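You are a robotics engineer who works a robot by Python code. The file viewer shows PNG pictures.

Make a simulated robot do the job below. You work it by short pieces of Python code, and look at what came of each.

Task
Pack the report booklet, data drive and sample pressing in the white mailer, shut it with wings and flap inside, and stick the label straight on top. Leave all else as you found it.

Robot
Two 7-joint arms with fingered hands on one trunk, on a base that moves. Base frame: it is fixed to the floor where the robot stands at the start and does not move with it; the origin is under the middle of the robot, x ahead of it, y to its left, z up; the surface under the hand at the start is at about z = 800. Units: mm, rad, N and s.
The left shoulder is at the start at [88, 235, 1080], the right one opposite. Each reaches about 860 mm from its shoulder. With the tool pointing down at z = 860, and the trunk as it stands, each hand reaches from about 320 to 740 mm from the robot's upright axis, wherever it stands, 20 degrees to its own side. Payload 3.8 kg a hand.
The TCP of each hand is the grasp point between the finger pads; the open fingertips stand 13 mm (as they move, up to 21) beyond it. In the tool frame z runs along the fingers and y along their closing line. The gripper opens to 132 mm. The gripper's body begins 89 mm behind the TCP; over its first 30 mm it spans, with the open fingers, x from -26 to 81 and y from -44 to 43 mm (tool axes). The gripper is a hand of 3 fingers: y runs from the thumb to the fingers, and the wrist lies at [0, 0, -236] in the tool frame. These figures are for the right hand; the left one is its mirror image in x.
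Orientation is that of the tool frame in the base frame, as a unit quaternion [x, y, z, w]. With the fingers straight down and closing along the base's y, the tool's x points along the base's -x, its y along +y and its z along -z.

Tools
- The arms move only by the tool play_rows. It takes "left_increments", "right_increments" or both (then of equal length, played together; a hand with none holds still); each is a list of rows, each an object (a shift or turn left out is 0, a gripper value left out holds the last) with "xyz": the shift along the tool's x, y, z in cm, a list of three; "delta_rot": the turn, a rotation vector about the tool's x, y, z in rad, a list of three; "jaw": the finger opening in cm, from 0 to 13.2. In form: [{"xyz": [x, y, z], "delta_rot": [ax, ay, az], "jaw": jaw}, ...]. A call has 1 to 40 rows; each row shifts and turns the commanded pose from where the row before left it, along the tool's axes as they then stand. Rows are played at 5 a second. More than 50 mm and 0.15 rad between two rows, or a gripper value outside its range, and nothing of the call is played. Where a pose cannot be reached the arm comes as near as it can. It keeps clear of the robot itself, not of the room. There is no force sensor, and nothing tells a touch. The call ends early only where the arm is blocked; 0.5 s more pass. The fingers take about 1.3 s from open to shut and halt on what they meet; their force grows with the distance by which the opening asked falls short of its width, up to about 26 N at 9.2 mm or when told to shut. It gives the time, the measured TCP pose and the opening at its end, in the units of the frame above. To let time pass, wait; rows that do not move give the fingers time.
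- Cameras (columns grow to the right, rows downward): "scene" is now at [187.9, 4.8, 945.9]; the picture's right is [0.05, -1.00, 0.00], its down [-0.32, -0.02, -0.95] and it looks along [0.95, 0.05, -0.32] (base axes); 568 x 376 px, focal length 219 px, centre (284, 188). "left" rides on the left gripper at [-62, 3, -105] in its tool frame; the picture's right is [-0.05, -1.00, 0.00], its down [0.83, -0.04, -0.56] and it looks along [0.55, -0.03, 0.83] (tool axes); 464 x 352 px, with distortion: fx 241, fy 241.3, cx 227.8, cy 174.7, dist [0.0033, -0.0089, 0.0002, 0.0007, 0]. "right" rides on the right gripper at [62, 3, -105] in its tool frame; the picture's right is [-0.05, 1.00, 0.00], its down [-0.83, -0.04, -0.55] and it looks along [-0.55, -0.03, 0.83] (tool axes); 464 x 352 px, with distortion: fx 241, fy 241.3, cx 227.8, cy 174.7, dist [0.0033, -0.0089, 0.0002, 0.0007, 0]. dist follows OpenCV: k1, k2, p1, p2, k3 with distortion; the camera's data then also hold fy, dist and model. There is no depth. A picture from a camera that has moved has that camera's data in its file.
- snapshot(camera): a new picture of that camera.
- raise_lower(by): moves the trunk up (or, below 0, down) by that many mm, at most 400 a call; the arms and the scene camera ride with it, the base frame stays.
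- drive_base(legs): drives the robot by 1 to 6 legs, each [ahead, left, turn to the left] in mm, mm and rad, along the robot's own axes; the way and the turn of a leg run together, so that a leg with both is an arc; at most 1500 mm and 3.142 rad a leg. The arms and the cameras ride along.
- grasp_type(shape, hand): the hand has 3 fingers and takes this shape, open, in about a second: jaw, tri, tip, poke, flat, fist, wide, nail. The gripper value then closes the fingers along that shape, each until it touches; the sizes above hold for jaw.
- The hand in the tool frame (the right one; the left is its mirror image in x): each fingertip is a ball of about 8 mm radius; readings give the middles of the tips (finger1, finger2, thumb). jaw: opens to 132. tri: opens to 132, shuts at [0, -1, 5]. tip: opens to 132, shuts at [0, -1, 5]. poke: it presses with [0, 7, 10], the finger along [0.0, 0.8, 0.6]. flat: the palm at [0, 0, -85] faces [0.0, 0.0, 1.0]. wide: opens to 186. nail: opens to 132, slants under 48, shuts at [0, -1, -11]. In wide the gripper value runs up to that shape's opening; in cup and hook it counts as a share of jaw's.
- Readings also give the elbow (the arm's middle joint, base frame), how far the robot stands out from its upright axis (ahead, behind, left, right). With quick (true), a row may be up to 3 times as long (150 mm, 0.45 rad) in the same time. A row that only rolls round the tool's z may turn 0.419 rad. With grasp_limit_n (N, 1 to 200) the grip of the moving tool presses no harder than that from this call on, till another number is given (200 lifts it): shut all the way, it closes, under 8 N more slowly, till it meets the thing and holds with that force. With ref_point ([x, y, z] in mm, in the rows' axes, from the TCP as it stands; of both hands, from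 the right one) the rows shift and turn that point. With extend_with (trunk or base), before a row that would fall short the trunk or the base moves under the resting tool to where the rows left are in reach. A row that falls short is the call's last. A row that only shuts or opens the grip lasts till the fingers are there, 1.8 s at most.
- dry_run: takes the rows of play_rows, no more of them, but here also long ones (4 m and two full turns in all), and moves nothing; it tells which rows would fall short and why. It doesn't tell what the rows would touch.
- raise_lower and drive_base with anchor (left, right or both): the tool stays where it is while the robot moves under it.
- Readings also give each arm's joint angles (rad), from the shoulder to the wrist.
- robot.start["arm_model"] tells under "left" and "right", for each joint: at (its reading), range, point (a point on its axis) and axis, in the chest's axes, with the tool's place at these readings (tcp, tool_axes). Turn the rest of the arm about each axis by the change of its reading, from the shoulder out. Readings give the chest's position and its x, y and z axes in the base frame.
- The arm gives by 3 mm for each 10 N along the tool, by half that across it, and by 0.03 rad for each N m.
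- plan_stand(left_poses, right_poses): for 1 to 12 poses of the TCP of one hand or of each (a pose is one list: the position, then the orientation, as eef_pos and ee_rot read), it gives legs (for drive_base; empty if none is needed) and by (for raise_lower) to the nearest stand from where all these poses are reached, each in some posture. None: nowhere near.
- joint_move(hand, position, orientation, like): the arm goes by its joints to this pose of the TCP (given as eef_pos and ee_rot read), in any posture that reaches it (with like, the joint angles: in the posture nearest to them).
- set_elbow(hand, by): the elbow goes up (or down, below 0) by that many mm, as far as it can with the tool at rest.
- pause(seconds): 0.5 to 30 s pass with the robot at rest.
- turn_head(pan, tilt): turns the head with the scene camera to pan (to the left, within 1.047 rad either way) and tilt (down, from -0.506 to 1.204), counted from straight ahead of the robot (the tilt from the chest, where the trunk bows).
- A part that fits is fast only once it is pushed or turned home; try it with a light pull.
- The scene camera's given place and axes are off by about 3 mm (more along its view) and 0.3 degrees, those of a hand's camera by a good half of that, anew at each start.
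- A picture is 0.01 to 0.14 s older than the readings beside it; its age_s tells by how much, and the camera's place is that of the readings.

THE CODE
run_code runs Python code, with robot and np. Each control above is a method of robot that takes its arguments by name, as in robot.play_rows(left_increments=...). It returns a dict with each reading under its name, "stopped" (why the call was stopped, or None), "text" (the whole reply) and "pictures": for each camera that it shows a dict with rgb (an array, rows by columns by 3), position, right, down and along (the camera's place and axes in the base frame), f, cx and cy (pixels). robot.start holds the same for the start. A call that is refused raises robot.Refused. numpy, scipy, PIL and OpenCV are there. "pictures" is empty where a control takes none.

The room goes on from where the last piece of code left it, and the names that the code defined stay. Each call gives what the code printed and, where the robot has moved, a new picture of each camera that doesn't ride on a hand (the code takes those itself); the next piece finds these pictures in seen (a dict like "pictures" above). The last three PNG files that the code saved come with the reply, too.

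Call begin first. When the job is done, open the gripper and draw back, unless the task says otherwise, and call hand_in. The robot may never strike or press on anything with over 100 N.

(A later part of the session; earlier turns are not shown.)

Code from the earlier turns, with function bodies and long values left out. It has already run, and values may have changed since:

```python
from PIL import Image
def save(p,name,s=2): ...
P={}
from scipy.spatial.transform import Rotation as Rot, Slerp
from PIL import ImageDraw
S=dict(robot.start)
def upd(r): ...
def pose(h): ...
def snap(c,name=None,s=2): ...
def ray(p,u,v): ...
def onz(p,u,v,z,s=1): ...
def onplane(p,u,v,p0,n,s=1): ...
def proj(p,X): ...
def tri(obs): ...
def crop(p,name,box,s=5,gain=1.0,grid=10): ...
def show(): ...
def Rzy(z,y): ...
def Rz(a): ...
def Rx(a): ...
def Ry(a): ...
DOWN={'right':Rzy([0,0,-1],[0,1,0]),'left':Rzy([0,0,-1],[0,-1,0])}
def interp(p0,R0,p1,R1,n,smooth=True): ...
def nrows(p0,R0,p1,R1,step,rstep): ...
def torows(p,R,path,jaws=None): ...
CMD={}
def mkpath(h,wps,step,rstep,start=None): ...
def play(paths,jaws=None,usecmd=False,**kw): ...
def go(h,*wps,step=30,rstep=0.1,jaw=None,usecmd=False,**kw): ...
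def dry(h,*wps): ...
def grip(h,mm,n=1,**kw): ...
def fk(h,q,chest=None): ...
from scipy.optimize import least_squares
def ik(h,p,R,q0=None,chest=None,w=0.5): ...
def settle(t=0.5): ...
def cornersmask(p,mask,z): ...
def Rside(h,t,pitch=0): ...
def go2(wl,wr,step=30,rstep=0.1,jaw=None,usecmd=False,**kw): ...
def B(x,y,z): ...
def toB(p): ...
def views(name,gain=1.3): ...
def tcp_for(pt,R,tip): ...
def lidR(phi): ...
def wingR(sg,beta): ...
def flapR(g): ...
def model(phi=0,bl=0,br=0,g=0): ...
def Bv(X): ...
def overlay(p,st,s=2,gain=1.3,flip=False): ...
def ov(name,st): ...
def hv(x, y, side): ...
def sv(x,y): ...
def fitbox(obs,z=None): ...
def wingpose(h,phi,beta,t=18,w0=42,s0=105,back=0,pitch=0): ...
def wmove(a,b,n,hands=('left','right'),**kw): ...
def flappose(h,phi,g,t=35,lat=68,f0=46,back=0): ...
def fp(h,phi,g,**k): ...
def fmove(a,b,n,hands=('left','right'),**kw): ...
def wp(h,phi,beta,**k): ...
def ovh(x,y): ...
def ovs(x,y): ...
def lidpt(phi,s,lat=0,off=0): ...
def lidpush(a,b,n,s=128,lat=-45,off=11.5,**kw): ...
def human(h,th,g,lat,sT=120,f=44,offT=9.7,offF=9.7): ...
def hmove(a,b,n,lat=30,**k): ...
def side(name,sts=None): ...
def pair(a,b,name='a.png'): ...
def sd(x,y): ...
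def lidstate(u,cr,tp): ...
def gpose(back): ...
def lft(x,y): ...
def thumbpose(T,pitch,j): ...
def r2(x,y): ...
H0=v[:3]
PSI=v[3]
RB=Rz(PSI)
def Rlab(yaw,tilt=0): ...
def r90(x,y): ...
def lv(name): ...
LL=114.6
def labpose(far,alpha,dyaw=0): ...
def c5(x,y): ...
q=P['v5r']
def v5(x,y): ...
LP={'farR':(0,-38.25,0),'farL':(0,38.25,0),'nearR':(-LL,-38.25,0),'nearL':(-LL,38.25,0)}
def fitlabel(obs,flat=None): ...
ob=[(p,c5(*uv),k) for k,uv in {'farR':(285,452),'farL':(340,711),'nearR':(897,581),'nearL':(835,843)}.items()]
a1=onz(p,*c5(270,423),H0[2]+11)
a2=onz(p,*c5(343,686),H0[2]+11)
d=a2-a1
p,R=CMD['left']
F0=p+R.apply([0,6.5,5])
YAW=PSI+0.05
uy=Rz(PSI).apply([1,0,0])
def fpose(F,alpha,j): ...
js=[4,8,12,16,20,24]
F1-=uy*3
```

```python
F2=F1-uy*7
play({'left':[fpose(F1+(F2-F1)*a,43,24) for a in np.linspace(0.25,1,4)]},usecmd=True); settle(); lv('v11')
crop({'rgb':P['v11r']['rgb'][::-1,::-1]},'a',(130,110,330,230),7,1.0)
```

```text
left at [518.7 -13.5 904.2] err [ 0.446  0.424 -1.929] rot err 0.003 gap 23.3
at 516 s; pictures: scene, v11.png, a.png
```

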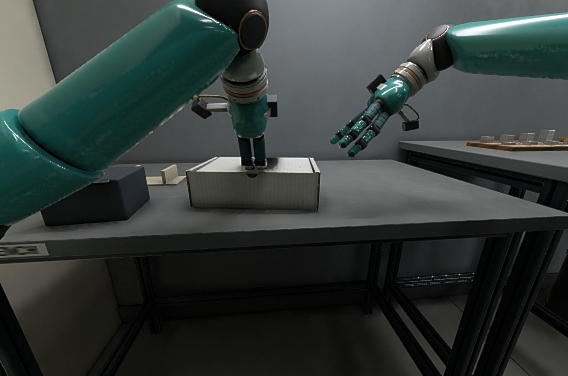

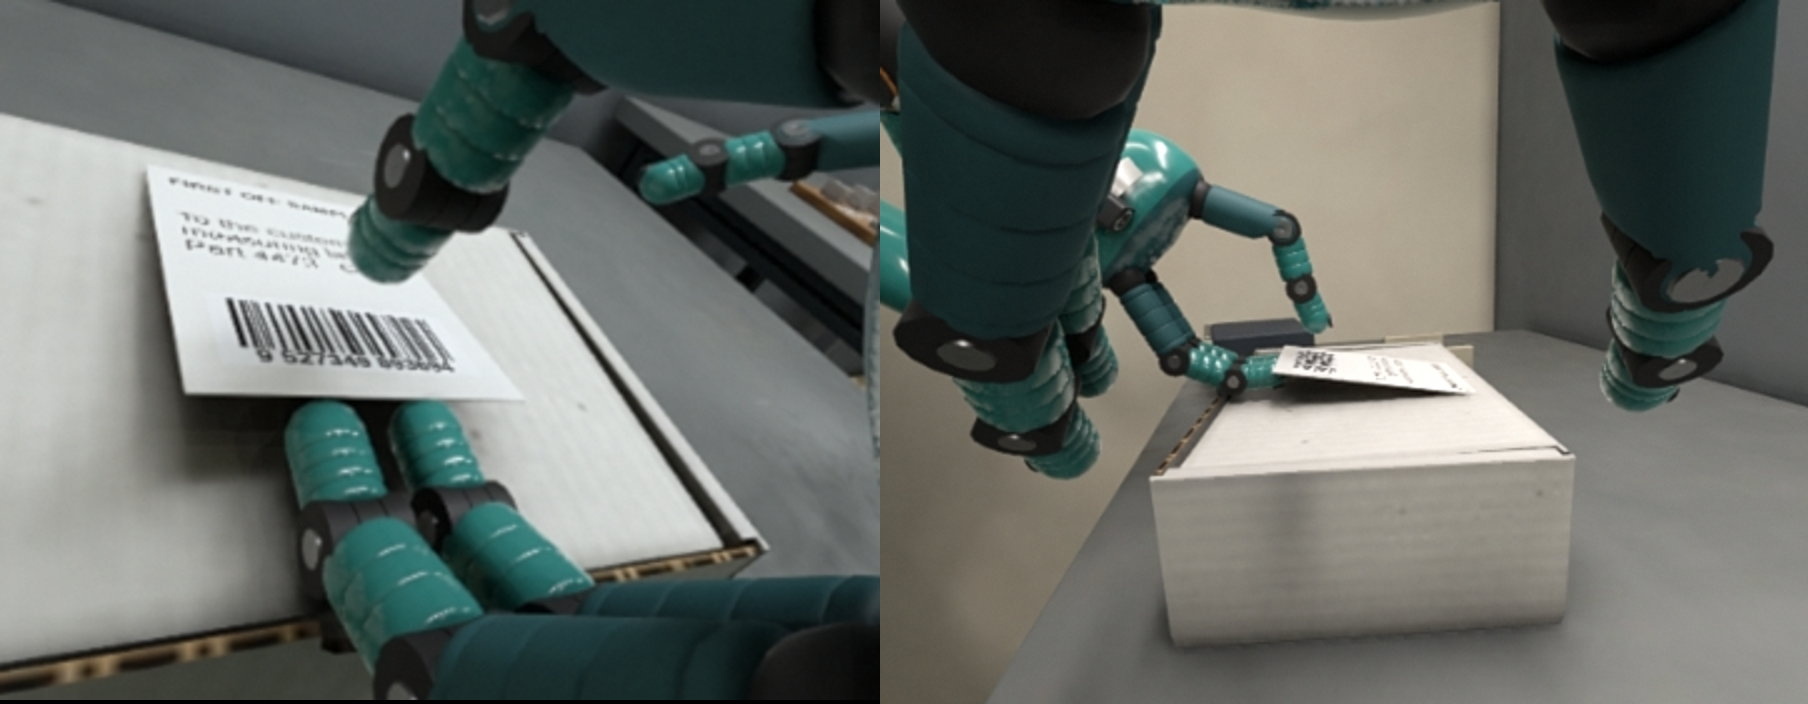

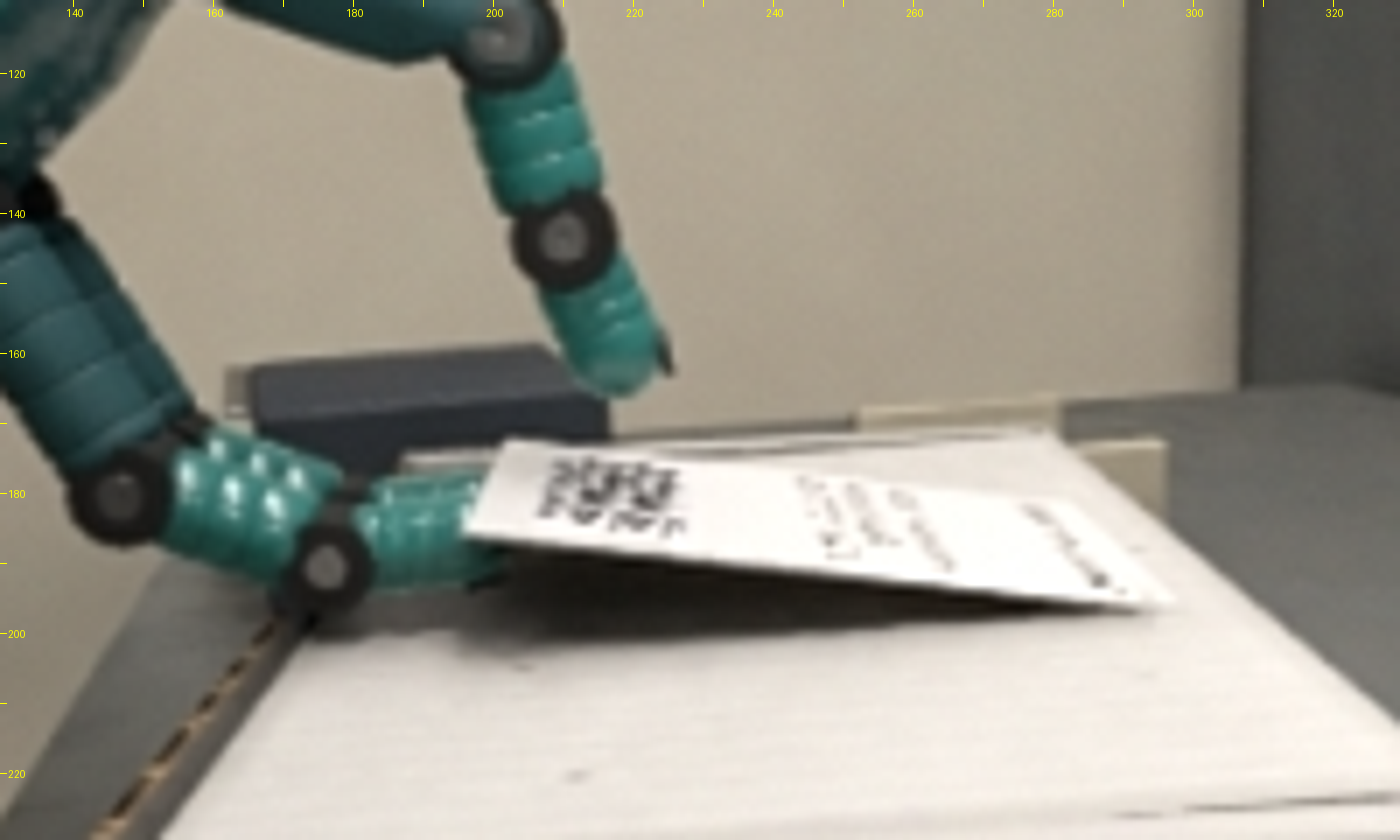

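```python
F3=F2-uy*14+[0,0,1.5]
play({'left':[fpose(F2+(F3-F2)*a,43,24) for a in np.linspace(0.1,1,10)]},usecmd=True); settle(); lv('v12')
p,R=pose('left'); go('left',(p+[-15,0,50],R),step=12)
go('right',([450,-260,1000],Rside('right',20)),step=25)
go('left',([500,-5,990],Rz(PSI)*DOWN['left']),step=20,jaw=132); go('left',(B(-40,0,100),Rz(PSI)*DOWN['left']),step=20); settle(1); p=snap('left','b2',3)
```

```text
left at [505.7 -13.6 906.9] err [ 1.349 -1.325 -0.729] rot err 0.004 gap 23.3
left at [489.3 -10.7 958.8] err [-1.6  2.9  1.9] rot err 0.003 gap 23.3
right at [ 449.8 -261.5 1000.9] err [-0.2 -1.5  0.9] rot err 0.011 gap 131.8
left at [500.6  -5.  991.1] err [0.6 0.  1.1] rot err 0.007 gap 132.2
left at [564.3 -13.1 975.7] err [-29.71    4.233   2.523] rot err 0.007 gap 132.2
at 527 s; pictures: scene, v12.png, b2.png
```

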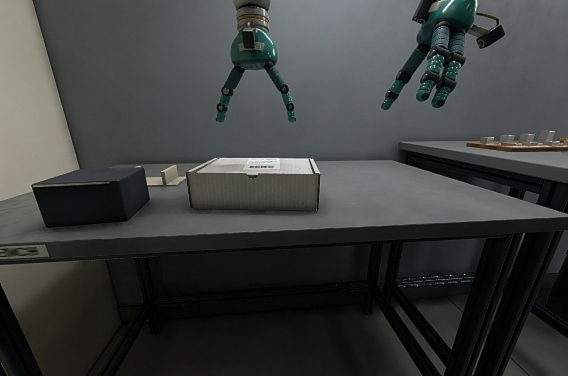

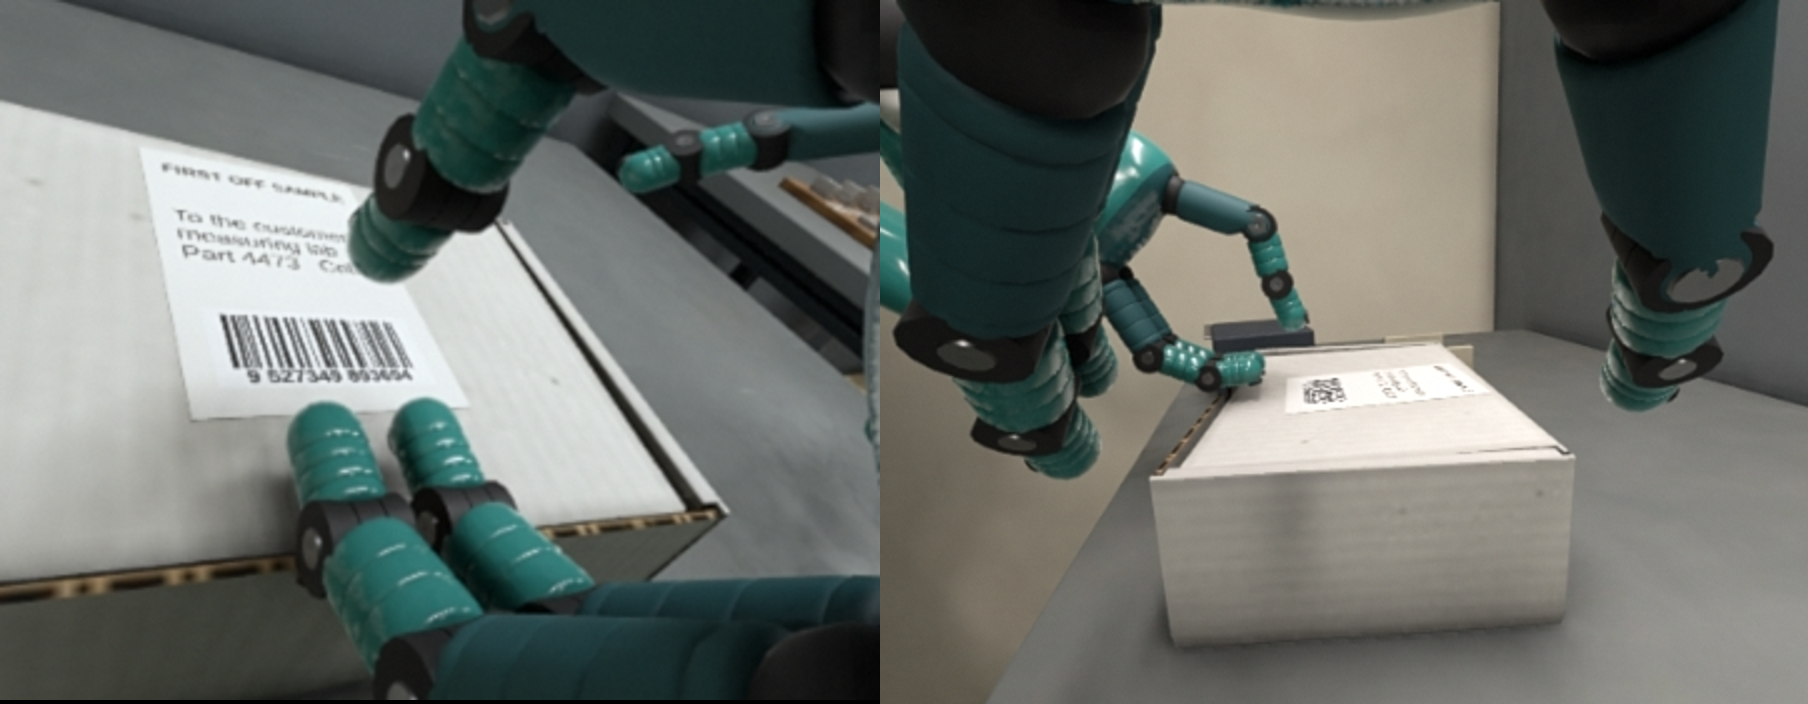

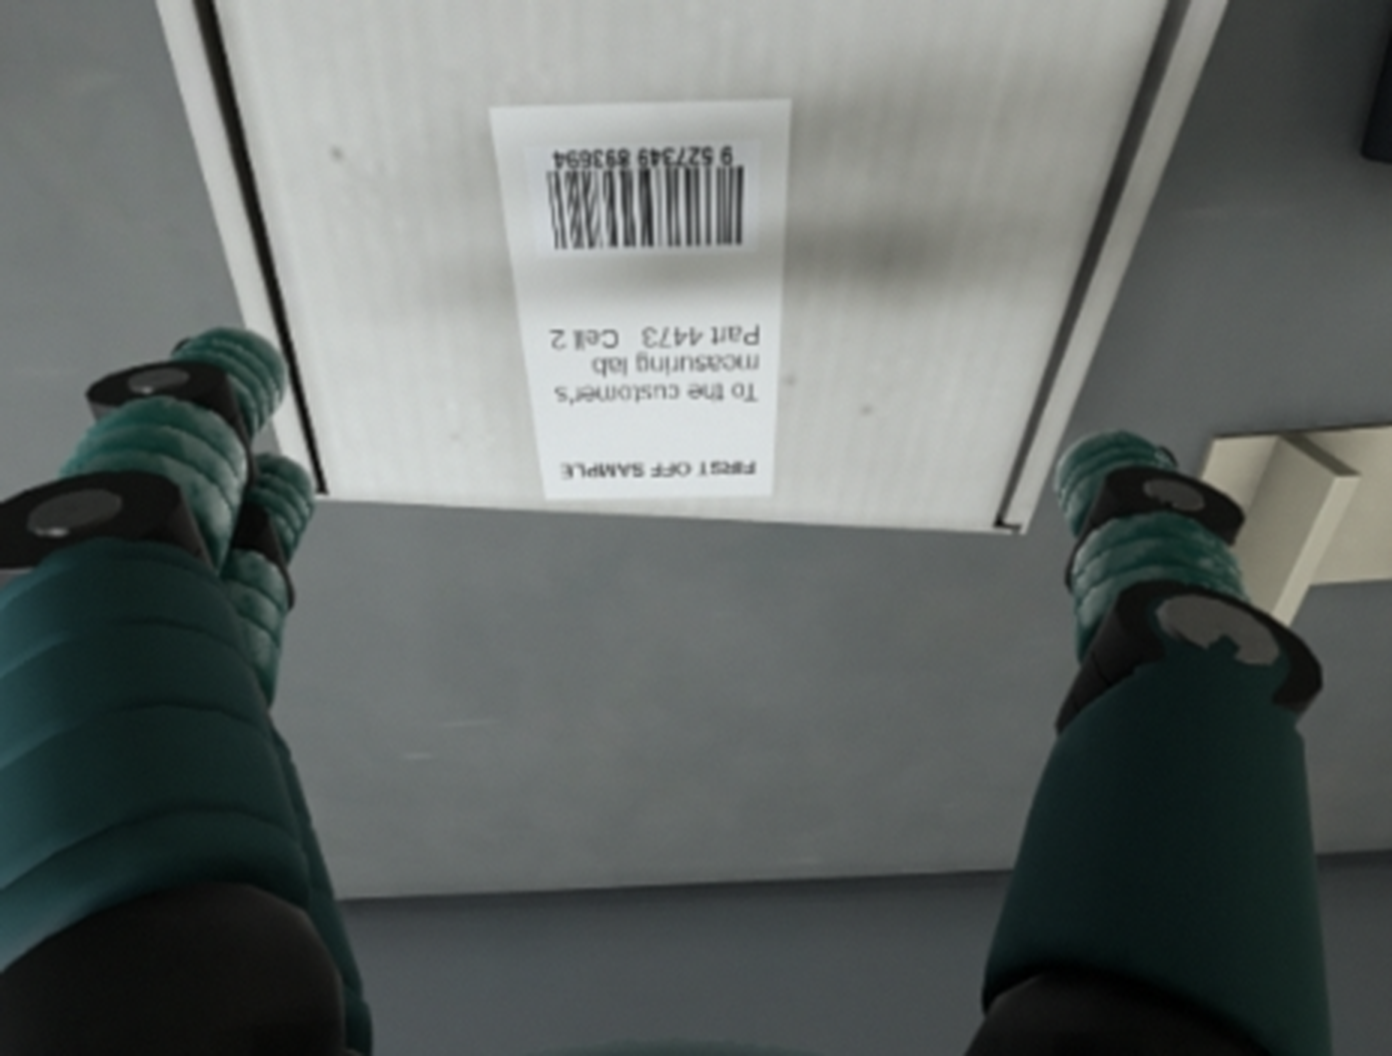

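```python
show()
snap('left','c0',3)
snap('right','c0r',3)
snap('scene','c0s',2)
```

```text
left [563.5 -12.3 976.2] x [ 0.993 -0.114 -0.002] y [-0.114 -0.993  0.002] z [-0.002 -0.002 -1.   ] gap 132.2 q [2.18, 0.286, -1.059, 0.234, 1.381, -1.77, -1.192]
right [ 450.2 -261.7 1000.6] x [-0.116 -0.93  -0.35 ] y [-0.992  0.123  0.004] z [ 0.04   0.347 -0.937] gap 131.8 q [1.719, 1.136, -0.773, 1.433, 1.791, -1.716, -2.342]
t 527.5 base [-106.2, -16.7, -0.077] trunk [-391.0, 90.0]
at 527 s; pictures: c0.png, c0r.png, c0s.png
```

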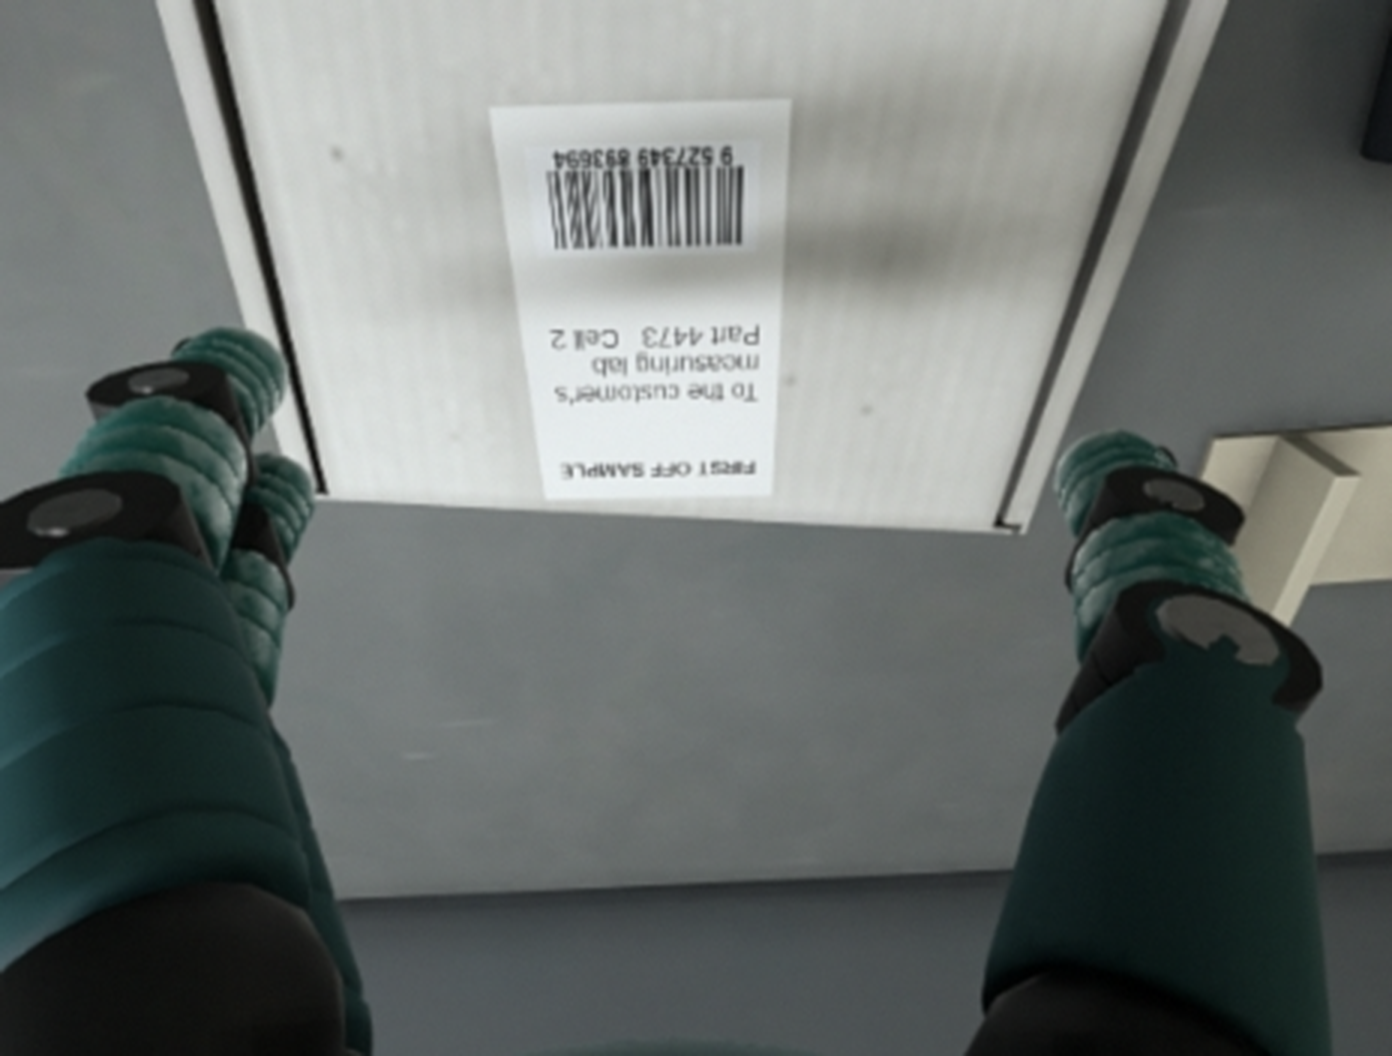

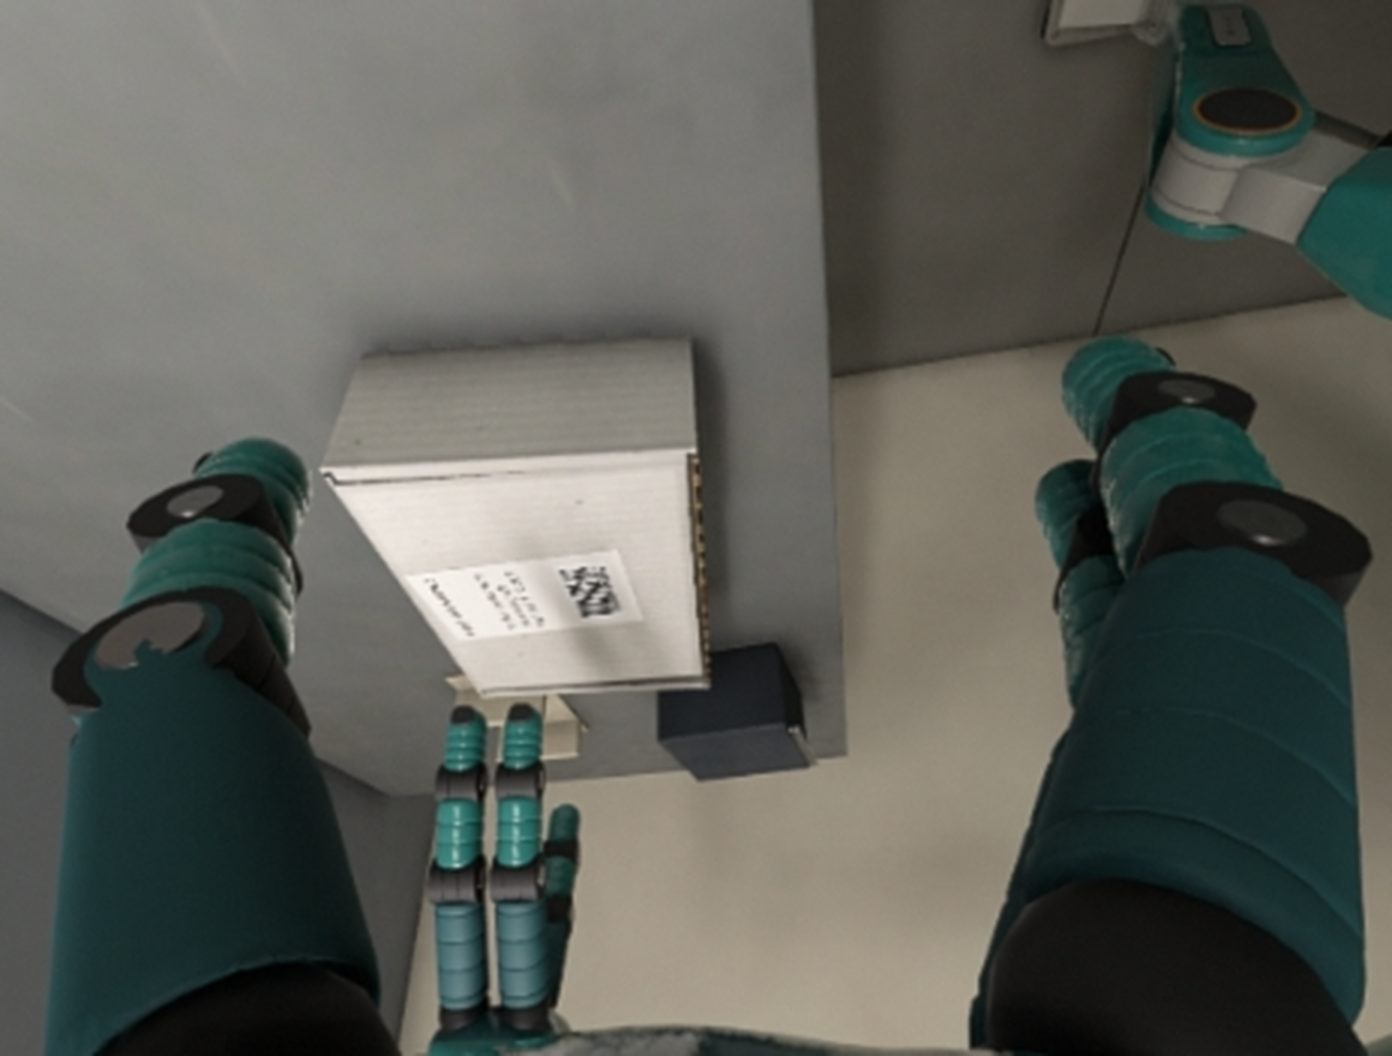

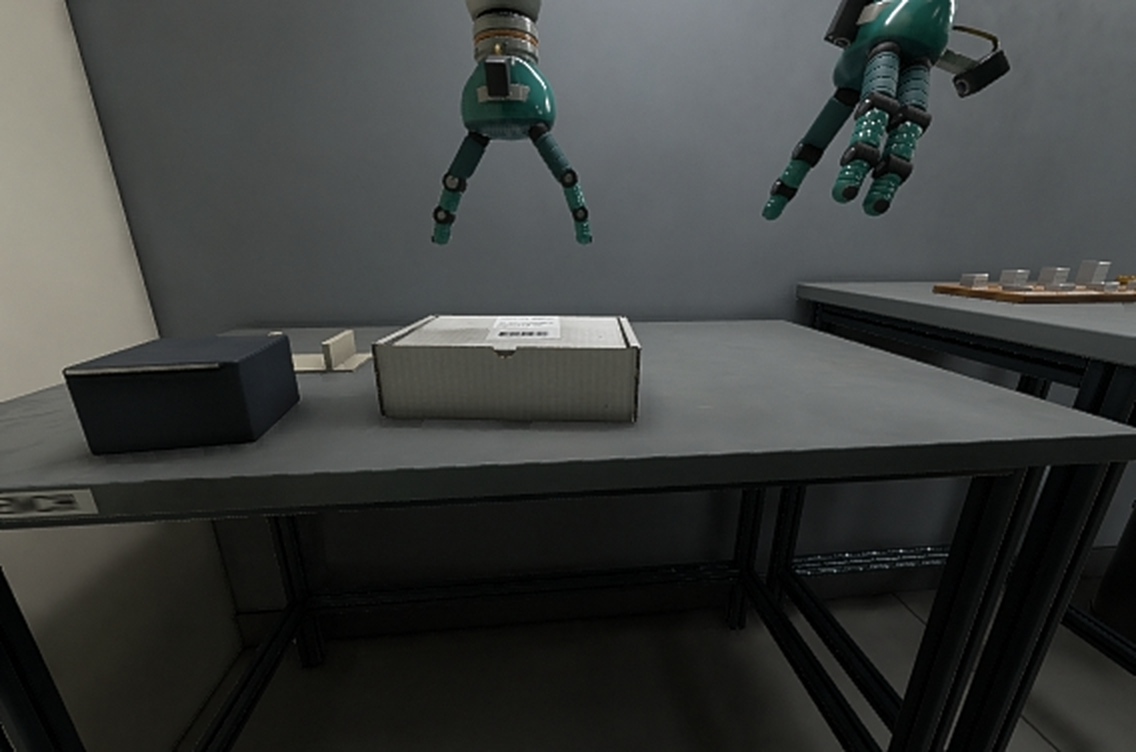

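```python
p=P['c0']
pts={'nearR':(490,108),'nearL':(792,98),'farL':(773,494),'farR':(545,499),'backR':(318,497),'backL':(1022,533),'rimR_front':(159,0),'rimR_mid':(238,305),'rimL_front':(1227,0),'lidR0':(220,0),'lidR1':(328,492),'lidL0':(1168,0),'lidL1':(997,522)}
Q={}
for k,(u,v) in pts.items():
    Q[k]=toB(onz(p,u,v,874,3)); print(k,Q[k])
def ang(a,b): d=Q[b]-Q[a]; return np.degrees(np.arctan2(d[1],d[0])), np.linalg.norm(d)
for a,b in [('nearR','farR'),('nearL','farL'),('nearR','nearL'),('farR','farL'),('backR','backL'),('rimR_front','rimR_mid'),('rimL_front','backL'),('lidR0','lidR1'),('lidL0','lidL1')]: print(a,b,ang(a,b))
def ortho(p,name,z=874,x0=-180,x1=30,y0=-150,y1=150,s=4,gain=1.0):
    import cv2
    xs=np.arange(x1,x0,-1/s); ys=np.arange(y1,y0,-1/s)
    X,Y=np.meshgrid(xs,ys,indexing='ij')
    W=RB.apply(np.c_[X.ravel(),Y.ravel(),0*X.ravel()])+np.r_[H0[:2],z]
    uv=proj(p,W).reshape(X.shape+(2,)).astype(np.float32)
    im=cv2.remap(p['rgb'],uv[...,0],uv[...,1],cv2.INTER_CUBIC)
    im=Image.fromarray(np.clip(im*gain,0,255).astype(np.uint8)); d=ImageDraw.Draw(im)
    for x in range(int(x0//20+1)*20,int(x1),20): d.line([(0,(x1-x)*s),(10,(x1-x)*s)],fill=(255,0,0)); d.text((12,(x1-x)*s-5),str(x),fill=(255,0,0))
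    for y in range(int(y0//20+1)*20,int(y1),20): d.line([((y1-y)*s,0),((y1-y)*s,10)],fill=(255,0,0)); d.text(((y1-y)*s-8,12),str(y),fill=(255,0,0))
    im.save(name+'.png'); return im
ortho(P['c0'],'o0'); ortho(P['c0r'],'o0r')
```

```text
nearR [-115.723  -49.78     0.823]
nearL [-122.102   24.681    0.823]
farL [-8.914 34.25   0.823]
farR [ -2.378 -41.673   0.823]
backR [   1.415 -117.671    0.823]
backL [  1.47  121.534   0.823]
rimR_front [-133.852 -125.23     0.823]
rimR_mid [ -62.413 -126.362    0.823]
rimL_front [-147.894  122.42     0.823]
lidR0 [-134.484 -110.838    0.823]
lidR1 [  -0.765 -113.891    0.823]
lidL0 [-146.935  108.715    0.823]
lidL1 [ -2.458 111.651   0.823]
nearR farR (np.float64(4.091459824551513), np.float64(113.63451333235795))
nearL farL (np.float64(4.832454256880418), np.float64(113.59246568538978))
nearR nearL (np.float64(94.89706238884817), np.float64(74.7342350416469))
farR farL (np.float64(94.92028596638804), np.float64(76.20384768969798))
backR backL (np.float64(89.9866347933379), np.float64(239.20434665723613))
rimR_front rimR_mid (np.float64(-0.9078958813904415), np.float64(71.44818632977231))
rimL_front backL (np.float64(-0.3401115538237039), np.float64(149.36732022779637))
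lidR0 lidR1 (np.float64(-1.3080544499082), np.float64(133.75383575397998))
lidL0 lidL1 (np.float64(1.1644267277942848), np.float64(144.506607841141))
at 527 s; pictures: o0.png, o0r.png
```

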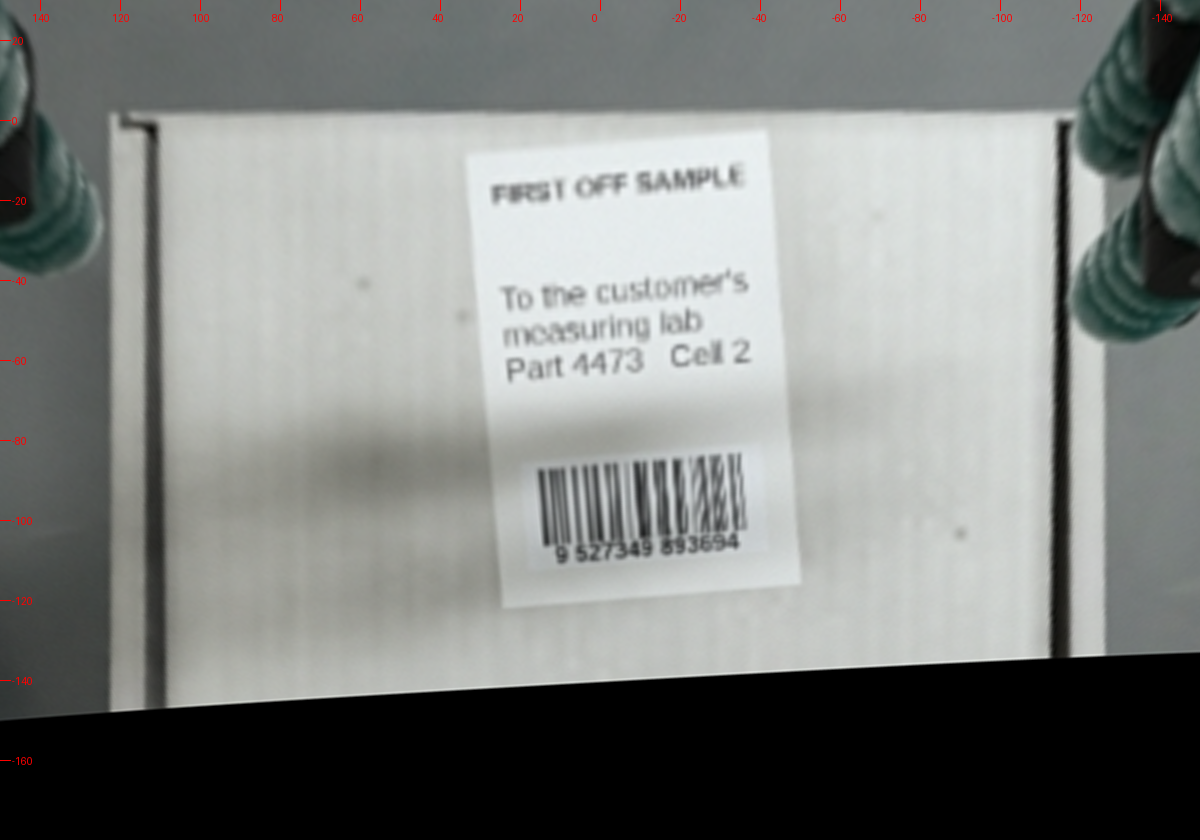

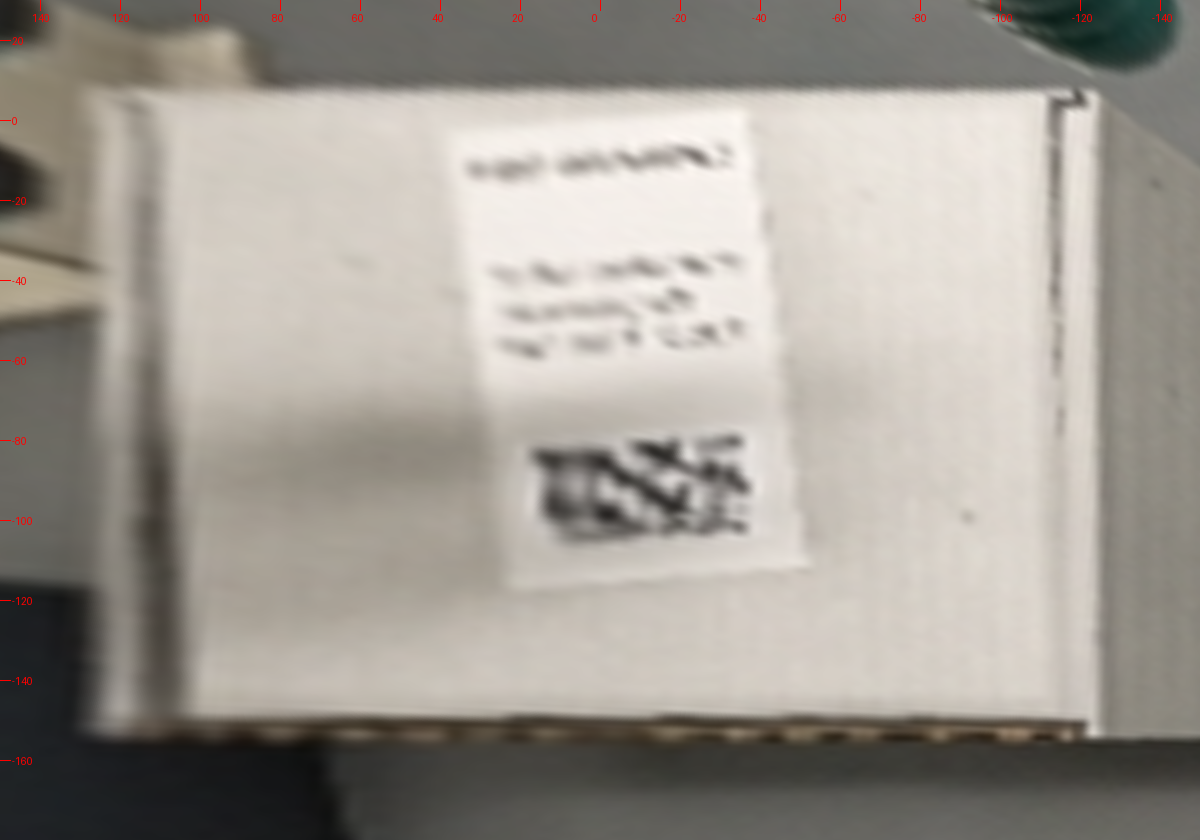

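```python
upd(robot.grasp_type(shape='nail',hand='right'))
ims=[]
for g in (70,44,30,15):
    grip('right',g,2)
    p_,R_=pose('right'); ft=S['right_fingertips']
    print(g,[R_.inv().apply(np.array(t)-p_) for t in (ft.values() if isinstance(ft,dict) else ft)])
    p=snap('right'); P['nail%d'%g]=p
    ims.append(Image.fromarray(np.clip(p['rgb'][90:250,120:340]*1.5,0,255).astype(np.uint8)).resize((880,640),Image.BICUBIC))
m=Image.new('RGB',(1760,1280))
for i,im in enumerate(ims): m.paste(im,((i%2)*880,(i//2)*640))
m.save('nails.png')
```

```text
right gap 70.8 [[12.5, 42.3, 3.9], [-11.9, 42.2, 3.9], [0.2, -44.7, 4.1]]
70 [array([ 116.553,  468.176, 1021.976]), array([ 119.479,  492.38 , 1020.975]), array([198.795, 469.714, 991.086])]
right gap 43.3 [[12.1, 30.6, -11.0], [-11.9, 29.4, -10.9], [0.1, -31.1, -11.7]]
44 [array([ 132.685,  467.086, 1031.857]), array([ 136.552,  490.758, 1030.396]), array([ 191.685,  471.426, 1010.609])]
right gap 30.3 [[12.5, 21.9, -10.0], [-11.0, 23.2, -11.5], [-0.2, -23.6, -11.9]]
30 [array([ 140.377,  465.626, 1027.914]), array([ 142.422,  489.102, 1028.84 ]), array([ 184.817,  472.643, 1013.389])]
right gap 14.4 [[12.4, 14.6, -10.2], [-12.2, 14.6, -11.2], [0.1, -17.2, -12.2]]
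15 [array([ 147.245,  464.829, 1025.562]), array([ 150.451,  489.239, 1025.525]), array([ 178.937,  473.129, 1015.905])]
at 535 s; pictures: scene, nails.png
```

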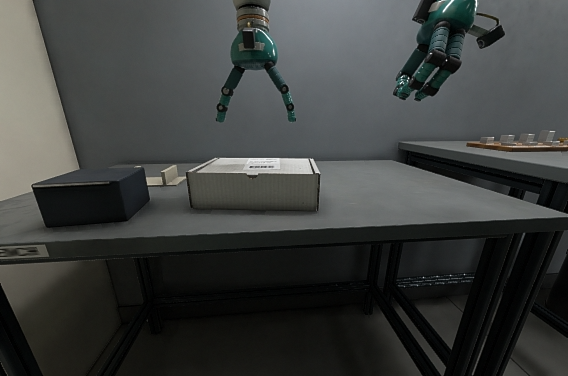

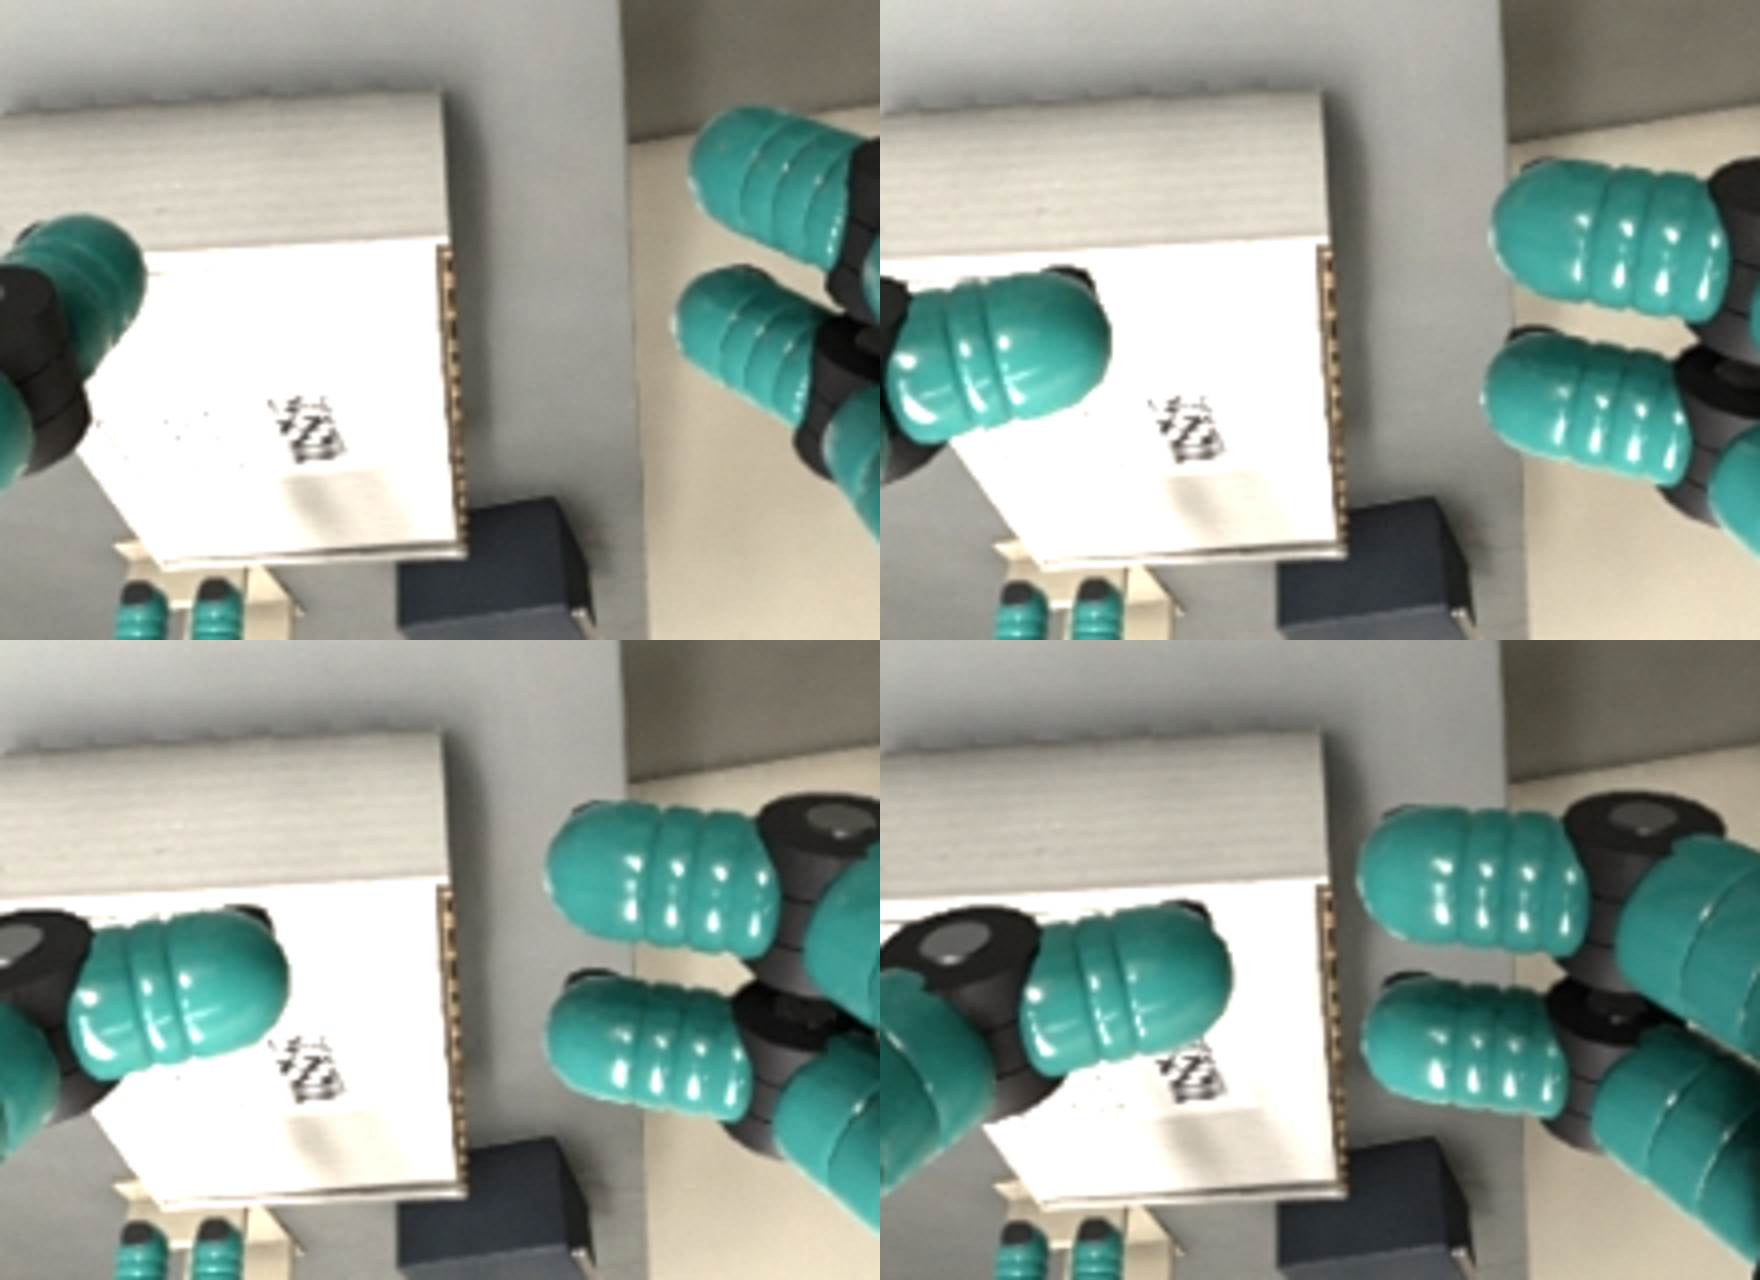

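```python
RL=Rz(PSI)*DOWN['left']
go('left',(np.array([430,190,1010.]),RL))
upd(robot.drive_base(legs=[[130,0,0]]))
grip('right',40,1)
RN=Rz(PSI)*Rx(np.radians(5))*DOWN['right']
print(RN.as_matrix())
go('right',(B(-105,-90,120),RN),(B(-105,-35,75),RN))
settle(); go('right',(B(-105,-35,75),RN)); settle(); show()
snap('right','d0',3); ortho(P['d0'],'od0')
```

```text
left at [ 431.5  190.5 1013.7] err [1.5 0.5 3.7] rot err 0.006 gap 132.2
right gap 39.4 [[11.4, 28.5, -10.3], [-11.8, 28.5, -10.3], [0.5, -29.0, -11.5]]
[[-0.993  0.117  0.01 ]
 [ 0.118  0.989  0.087]
 [ 0.     0.087 -0.996]]
right at [524.4 -44.2 945.2] err [-0.941  0.235 -2.977] rot err 0.005 gap 39.5
right at [525.7 -45.4 947.8] err [ 0.359 -0.965 -0.377] rot err 0.006 gap 39.5
left [ 560.   181.6 1011.5] x [ 0.993 -0.122  0.002] y [-0.122 -0.993 -0.   ] z [ 0.002 -0.    -1.   ] gap 132.2 q [1.969, 1.276, -1.115, 1.656, 1.794, -1.806, -0.745]
right [525.7 -45.4 947.7] x [-0.994  0.112 -0.001] y [0.112 0.99  0.086] z [ 0.011  0.085 -0.996] gap 39.5 q [1.976, 0.653, -1.108, 1.532, 1.637, -1.679, -0.209]
t 545.9 base [19.9, -27.5, -0.075] trunk [-393.0, 89.0]
at 546 s; pictures: scene, d0.png, od0.png
```

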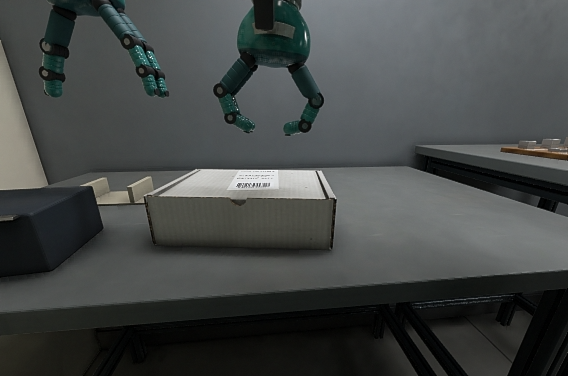

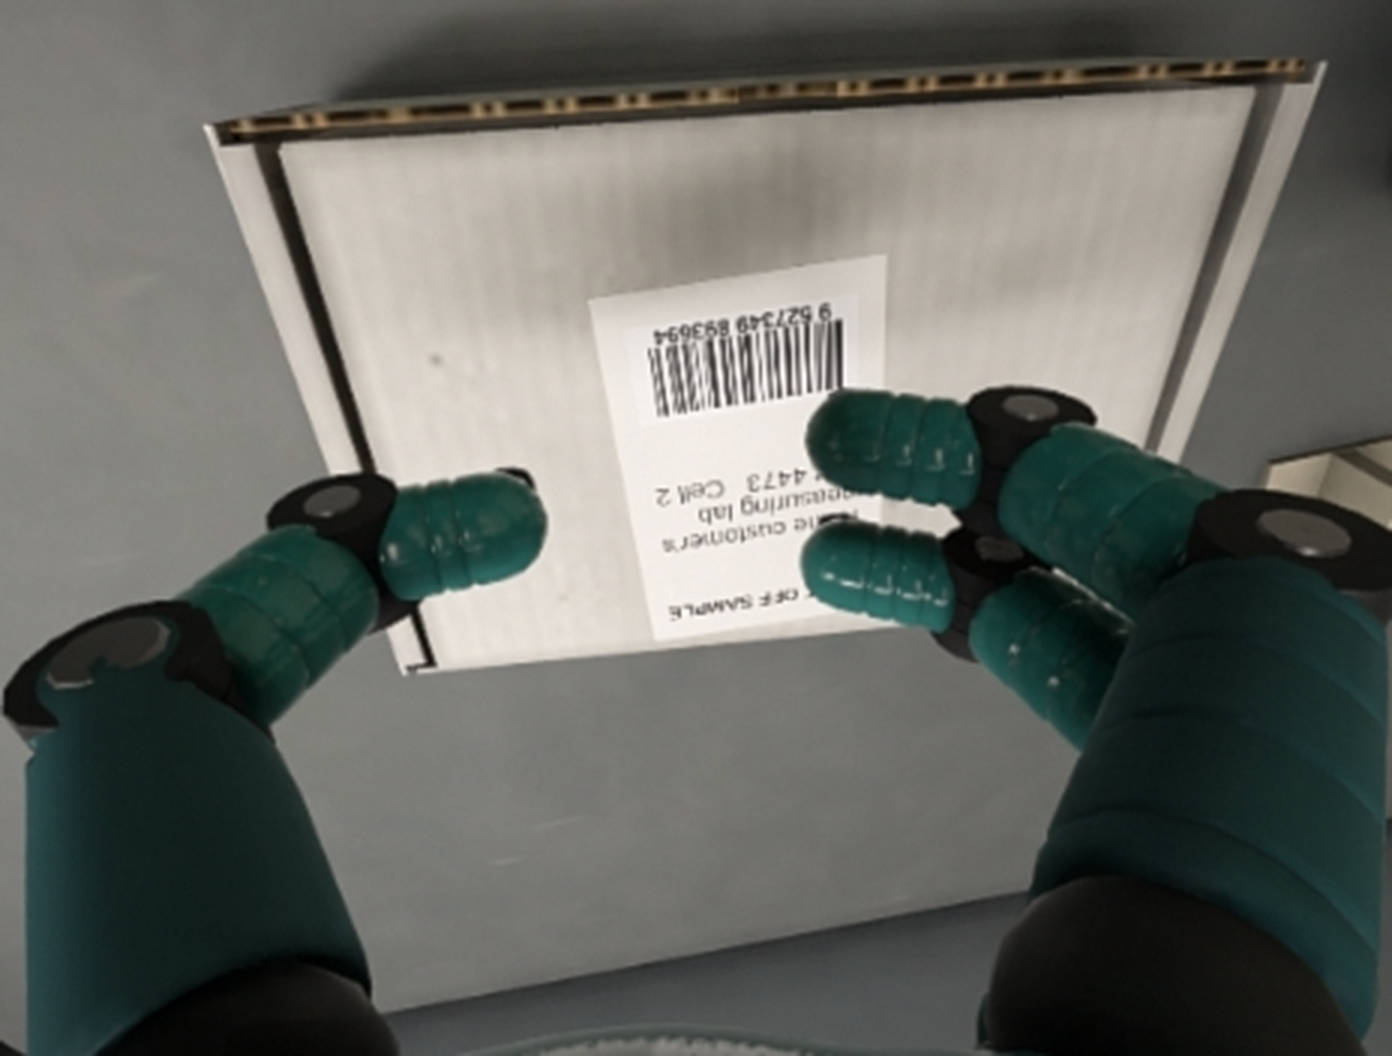

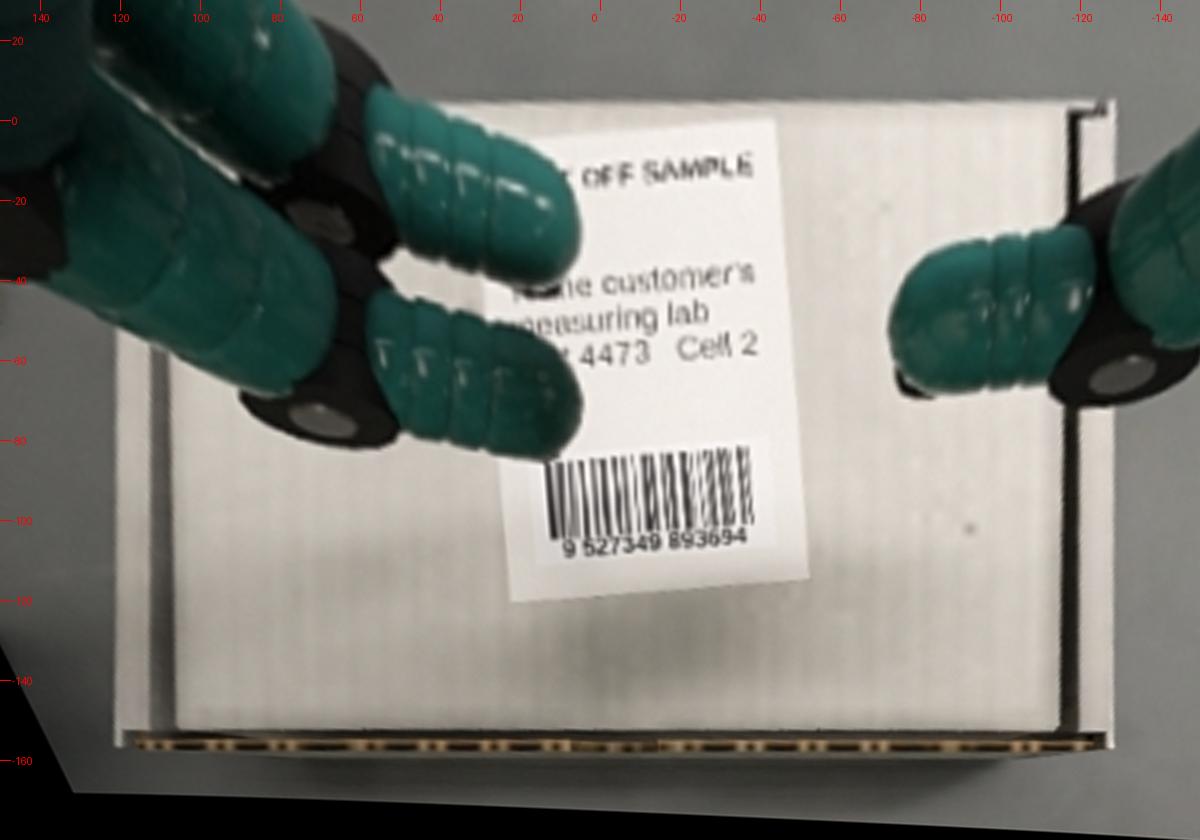

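```python
go('right',(B(-106,-36,12),RN),step=15); settle()
go('right',(B(-106,-36,6),RN)); settle()
def tips(h):
    p_,R_=pose(h); return [p_+R_.apply(t) for t in S[h+'_fingertips']]
def stepw(h,d,n=1):
    p_,R_=pose(h)
    r=upd(robot.play_rows(**{h+'_increments':[{'xyz':list(R_.inv().apply(np.array(d,float))/10/n)}]*n}))
    if r.get('stopped'): print('STOP',r['text'][:300])
    return r
print(pose('right')[0],S['right_fingertips'])
for i in range(3):
    stepw('right',[0,0,-1.5]); settle(); print(pose('right')[0],toB(pose('right')[0]),S['right_fingertips'],S['right_finger_gap'])
snap('right','d1',3); ps=snap('scene'); crop(ps,'d1s',(180,120,350,240),7,1.3)
```

```text
right at [524.2 -46.6 884.8] err [-0.03  -1.289 -0.377] rot err 0.004 gap 39.5
right at [524.4 -43.3 880.7] err [0.17  2.011 1.523] rot err 0.004 gap 39.5
[524.3 -43.3 880.5] [[11.4, 28.5, -10.3], [-11.8, 28.5, -10.3], [0.5, -29.0, -11.5]]
[524.4 -43.1 878.9] [-106.092  -33.785    5.723] [[11.4, 28.5, -10.3], [-11.8, 28.5, -10.3], [0.5, -29.0, -11.5]] 39.5
[525.2 -43.5 879.4] [-105.25   -34.088    6.223] [[11.4, 28.5, -10.3], [-11.8, 28.5, -10.3], [0.5, -29.0, -11.5]] 39.5
[525.  -42.7 878.7] [-105.543  -33.317    5.523] [[11.4, 28.5, -10.3], [-11.8, 28.5, -10.3], [0.5, -29.0, -11.5]] 39.5
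at 552 s; pictures: scene, d1.png, d1s.png
```

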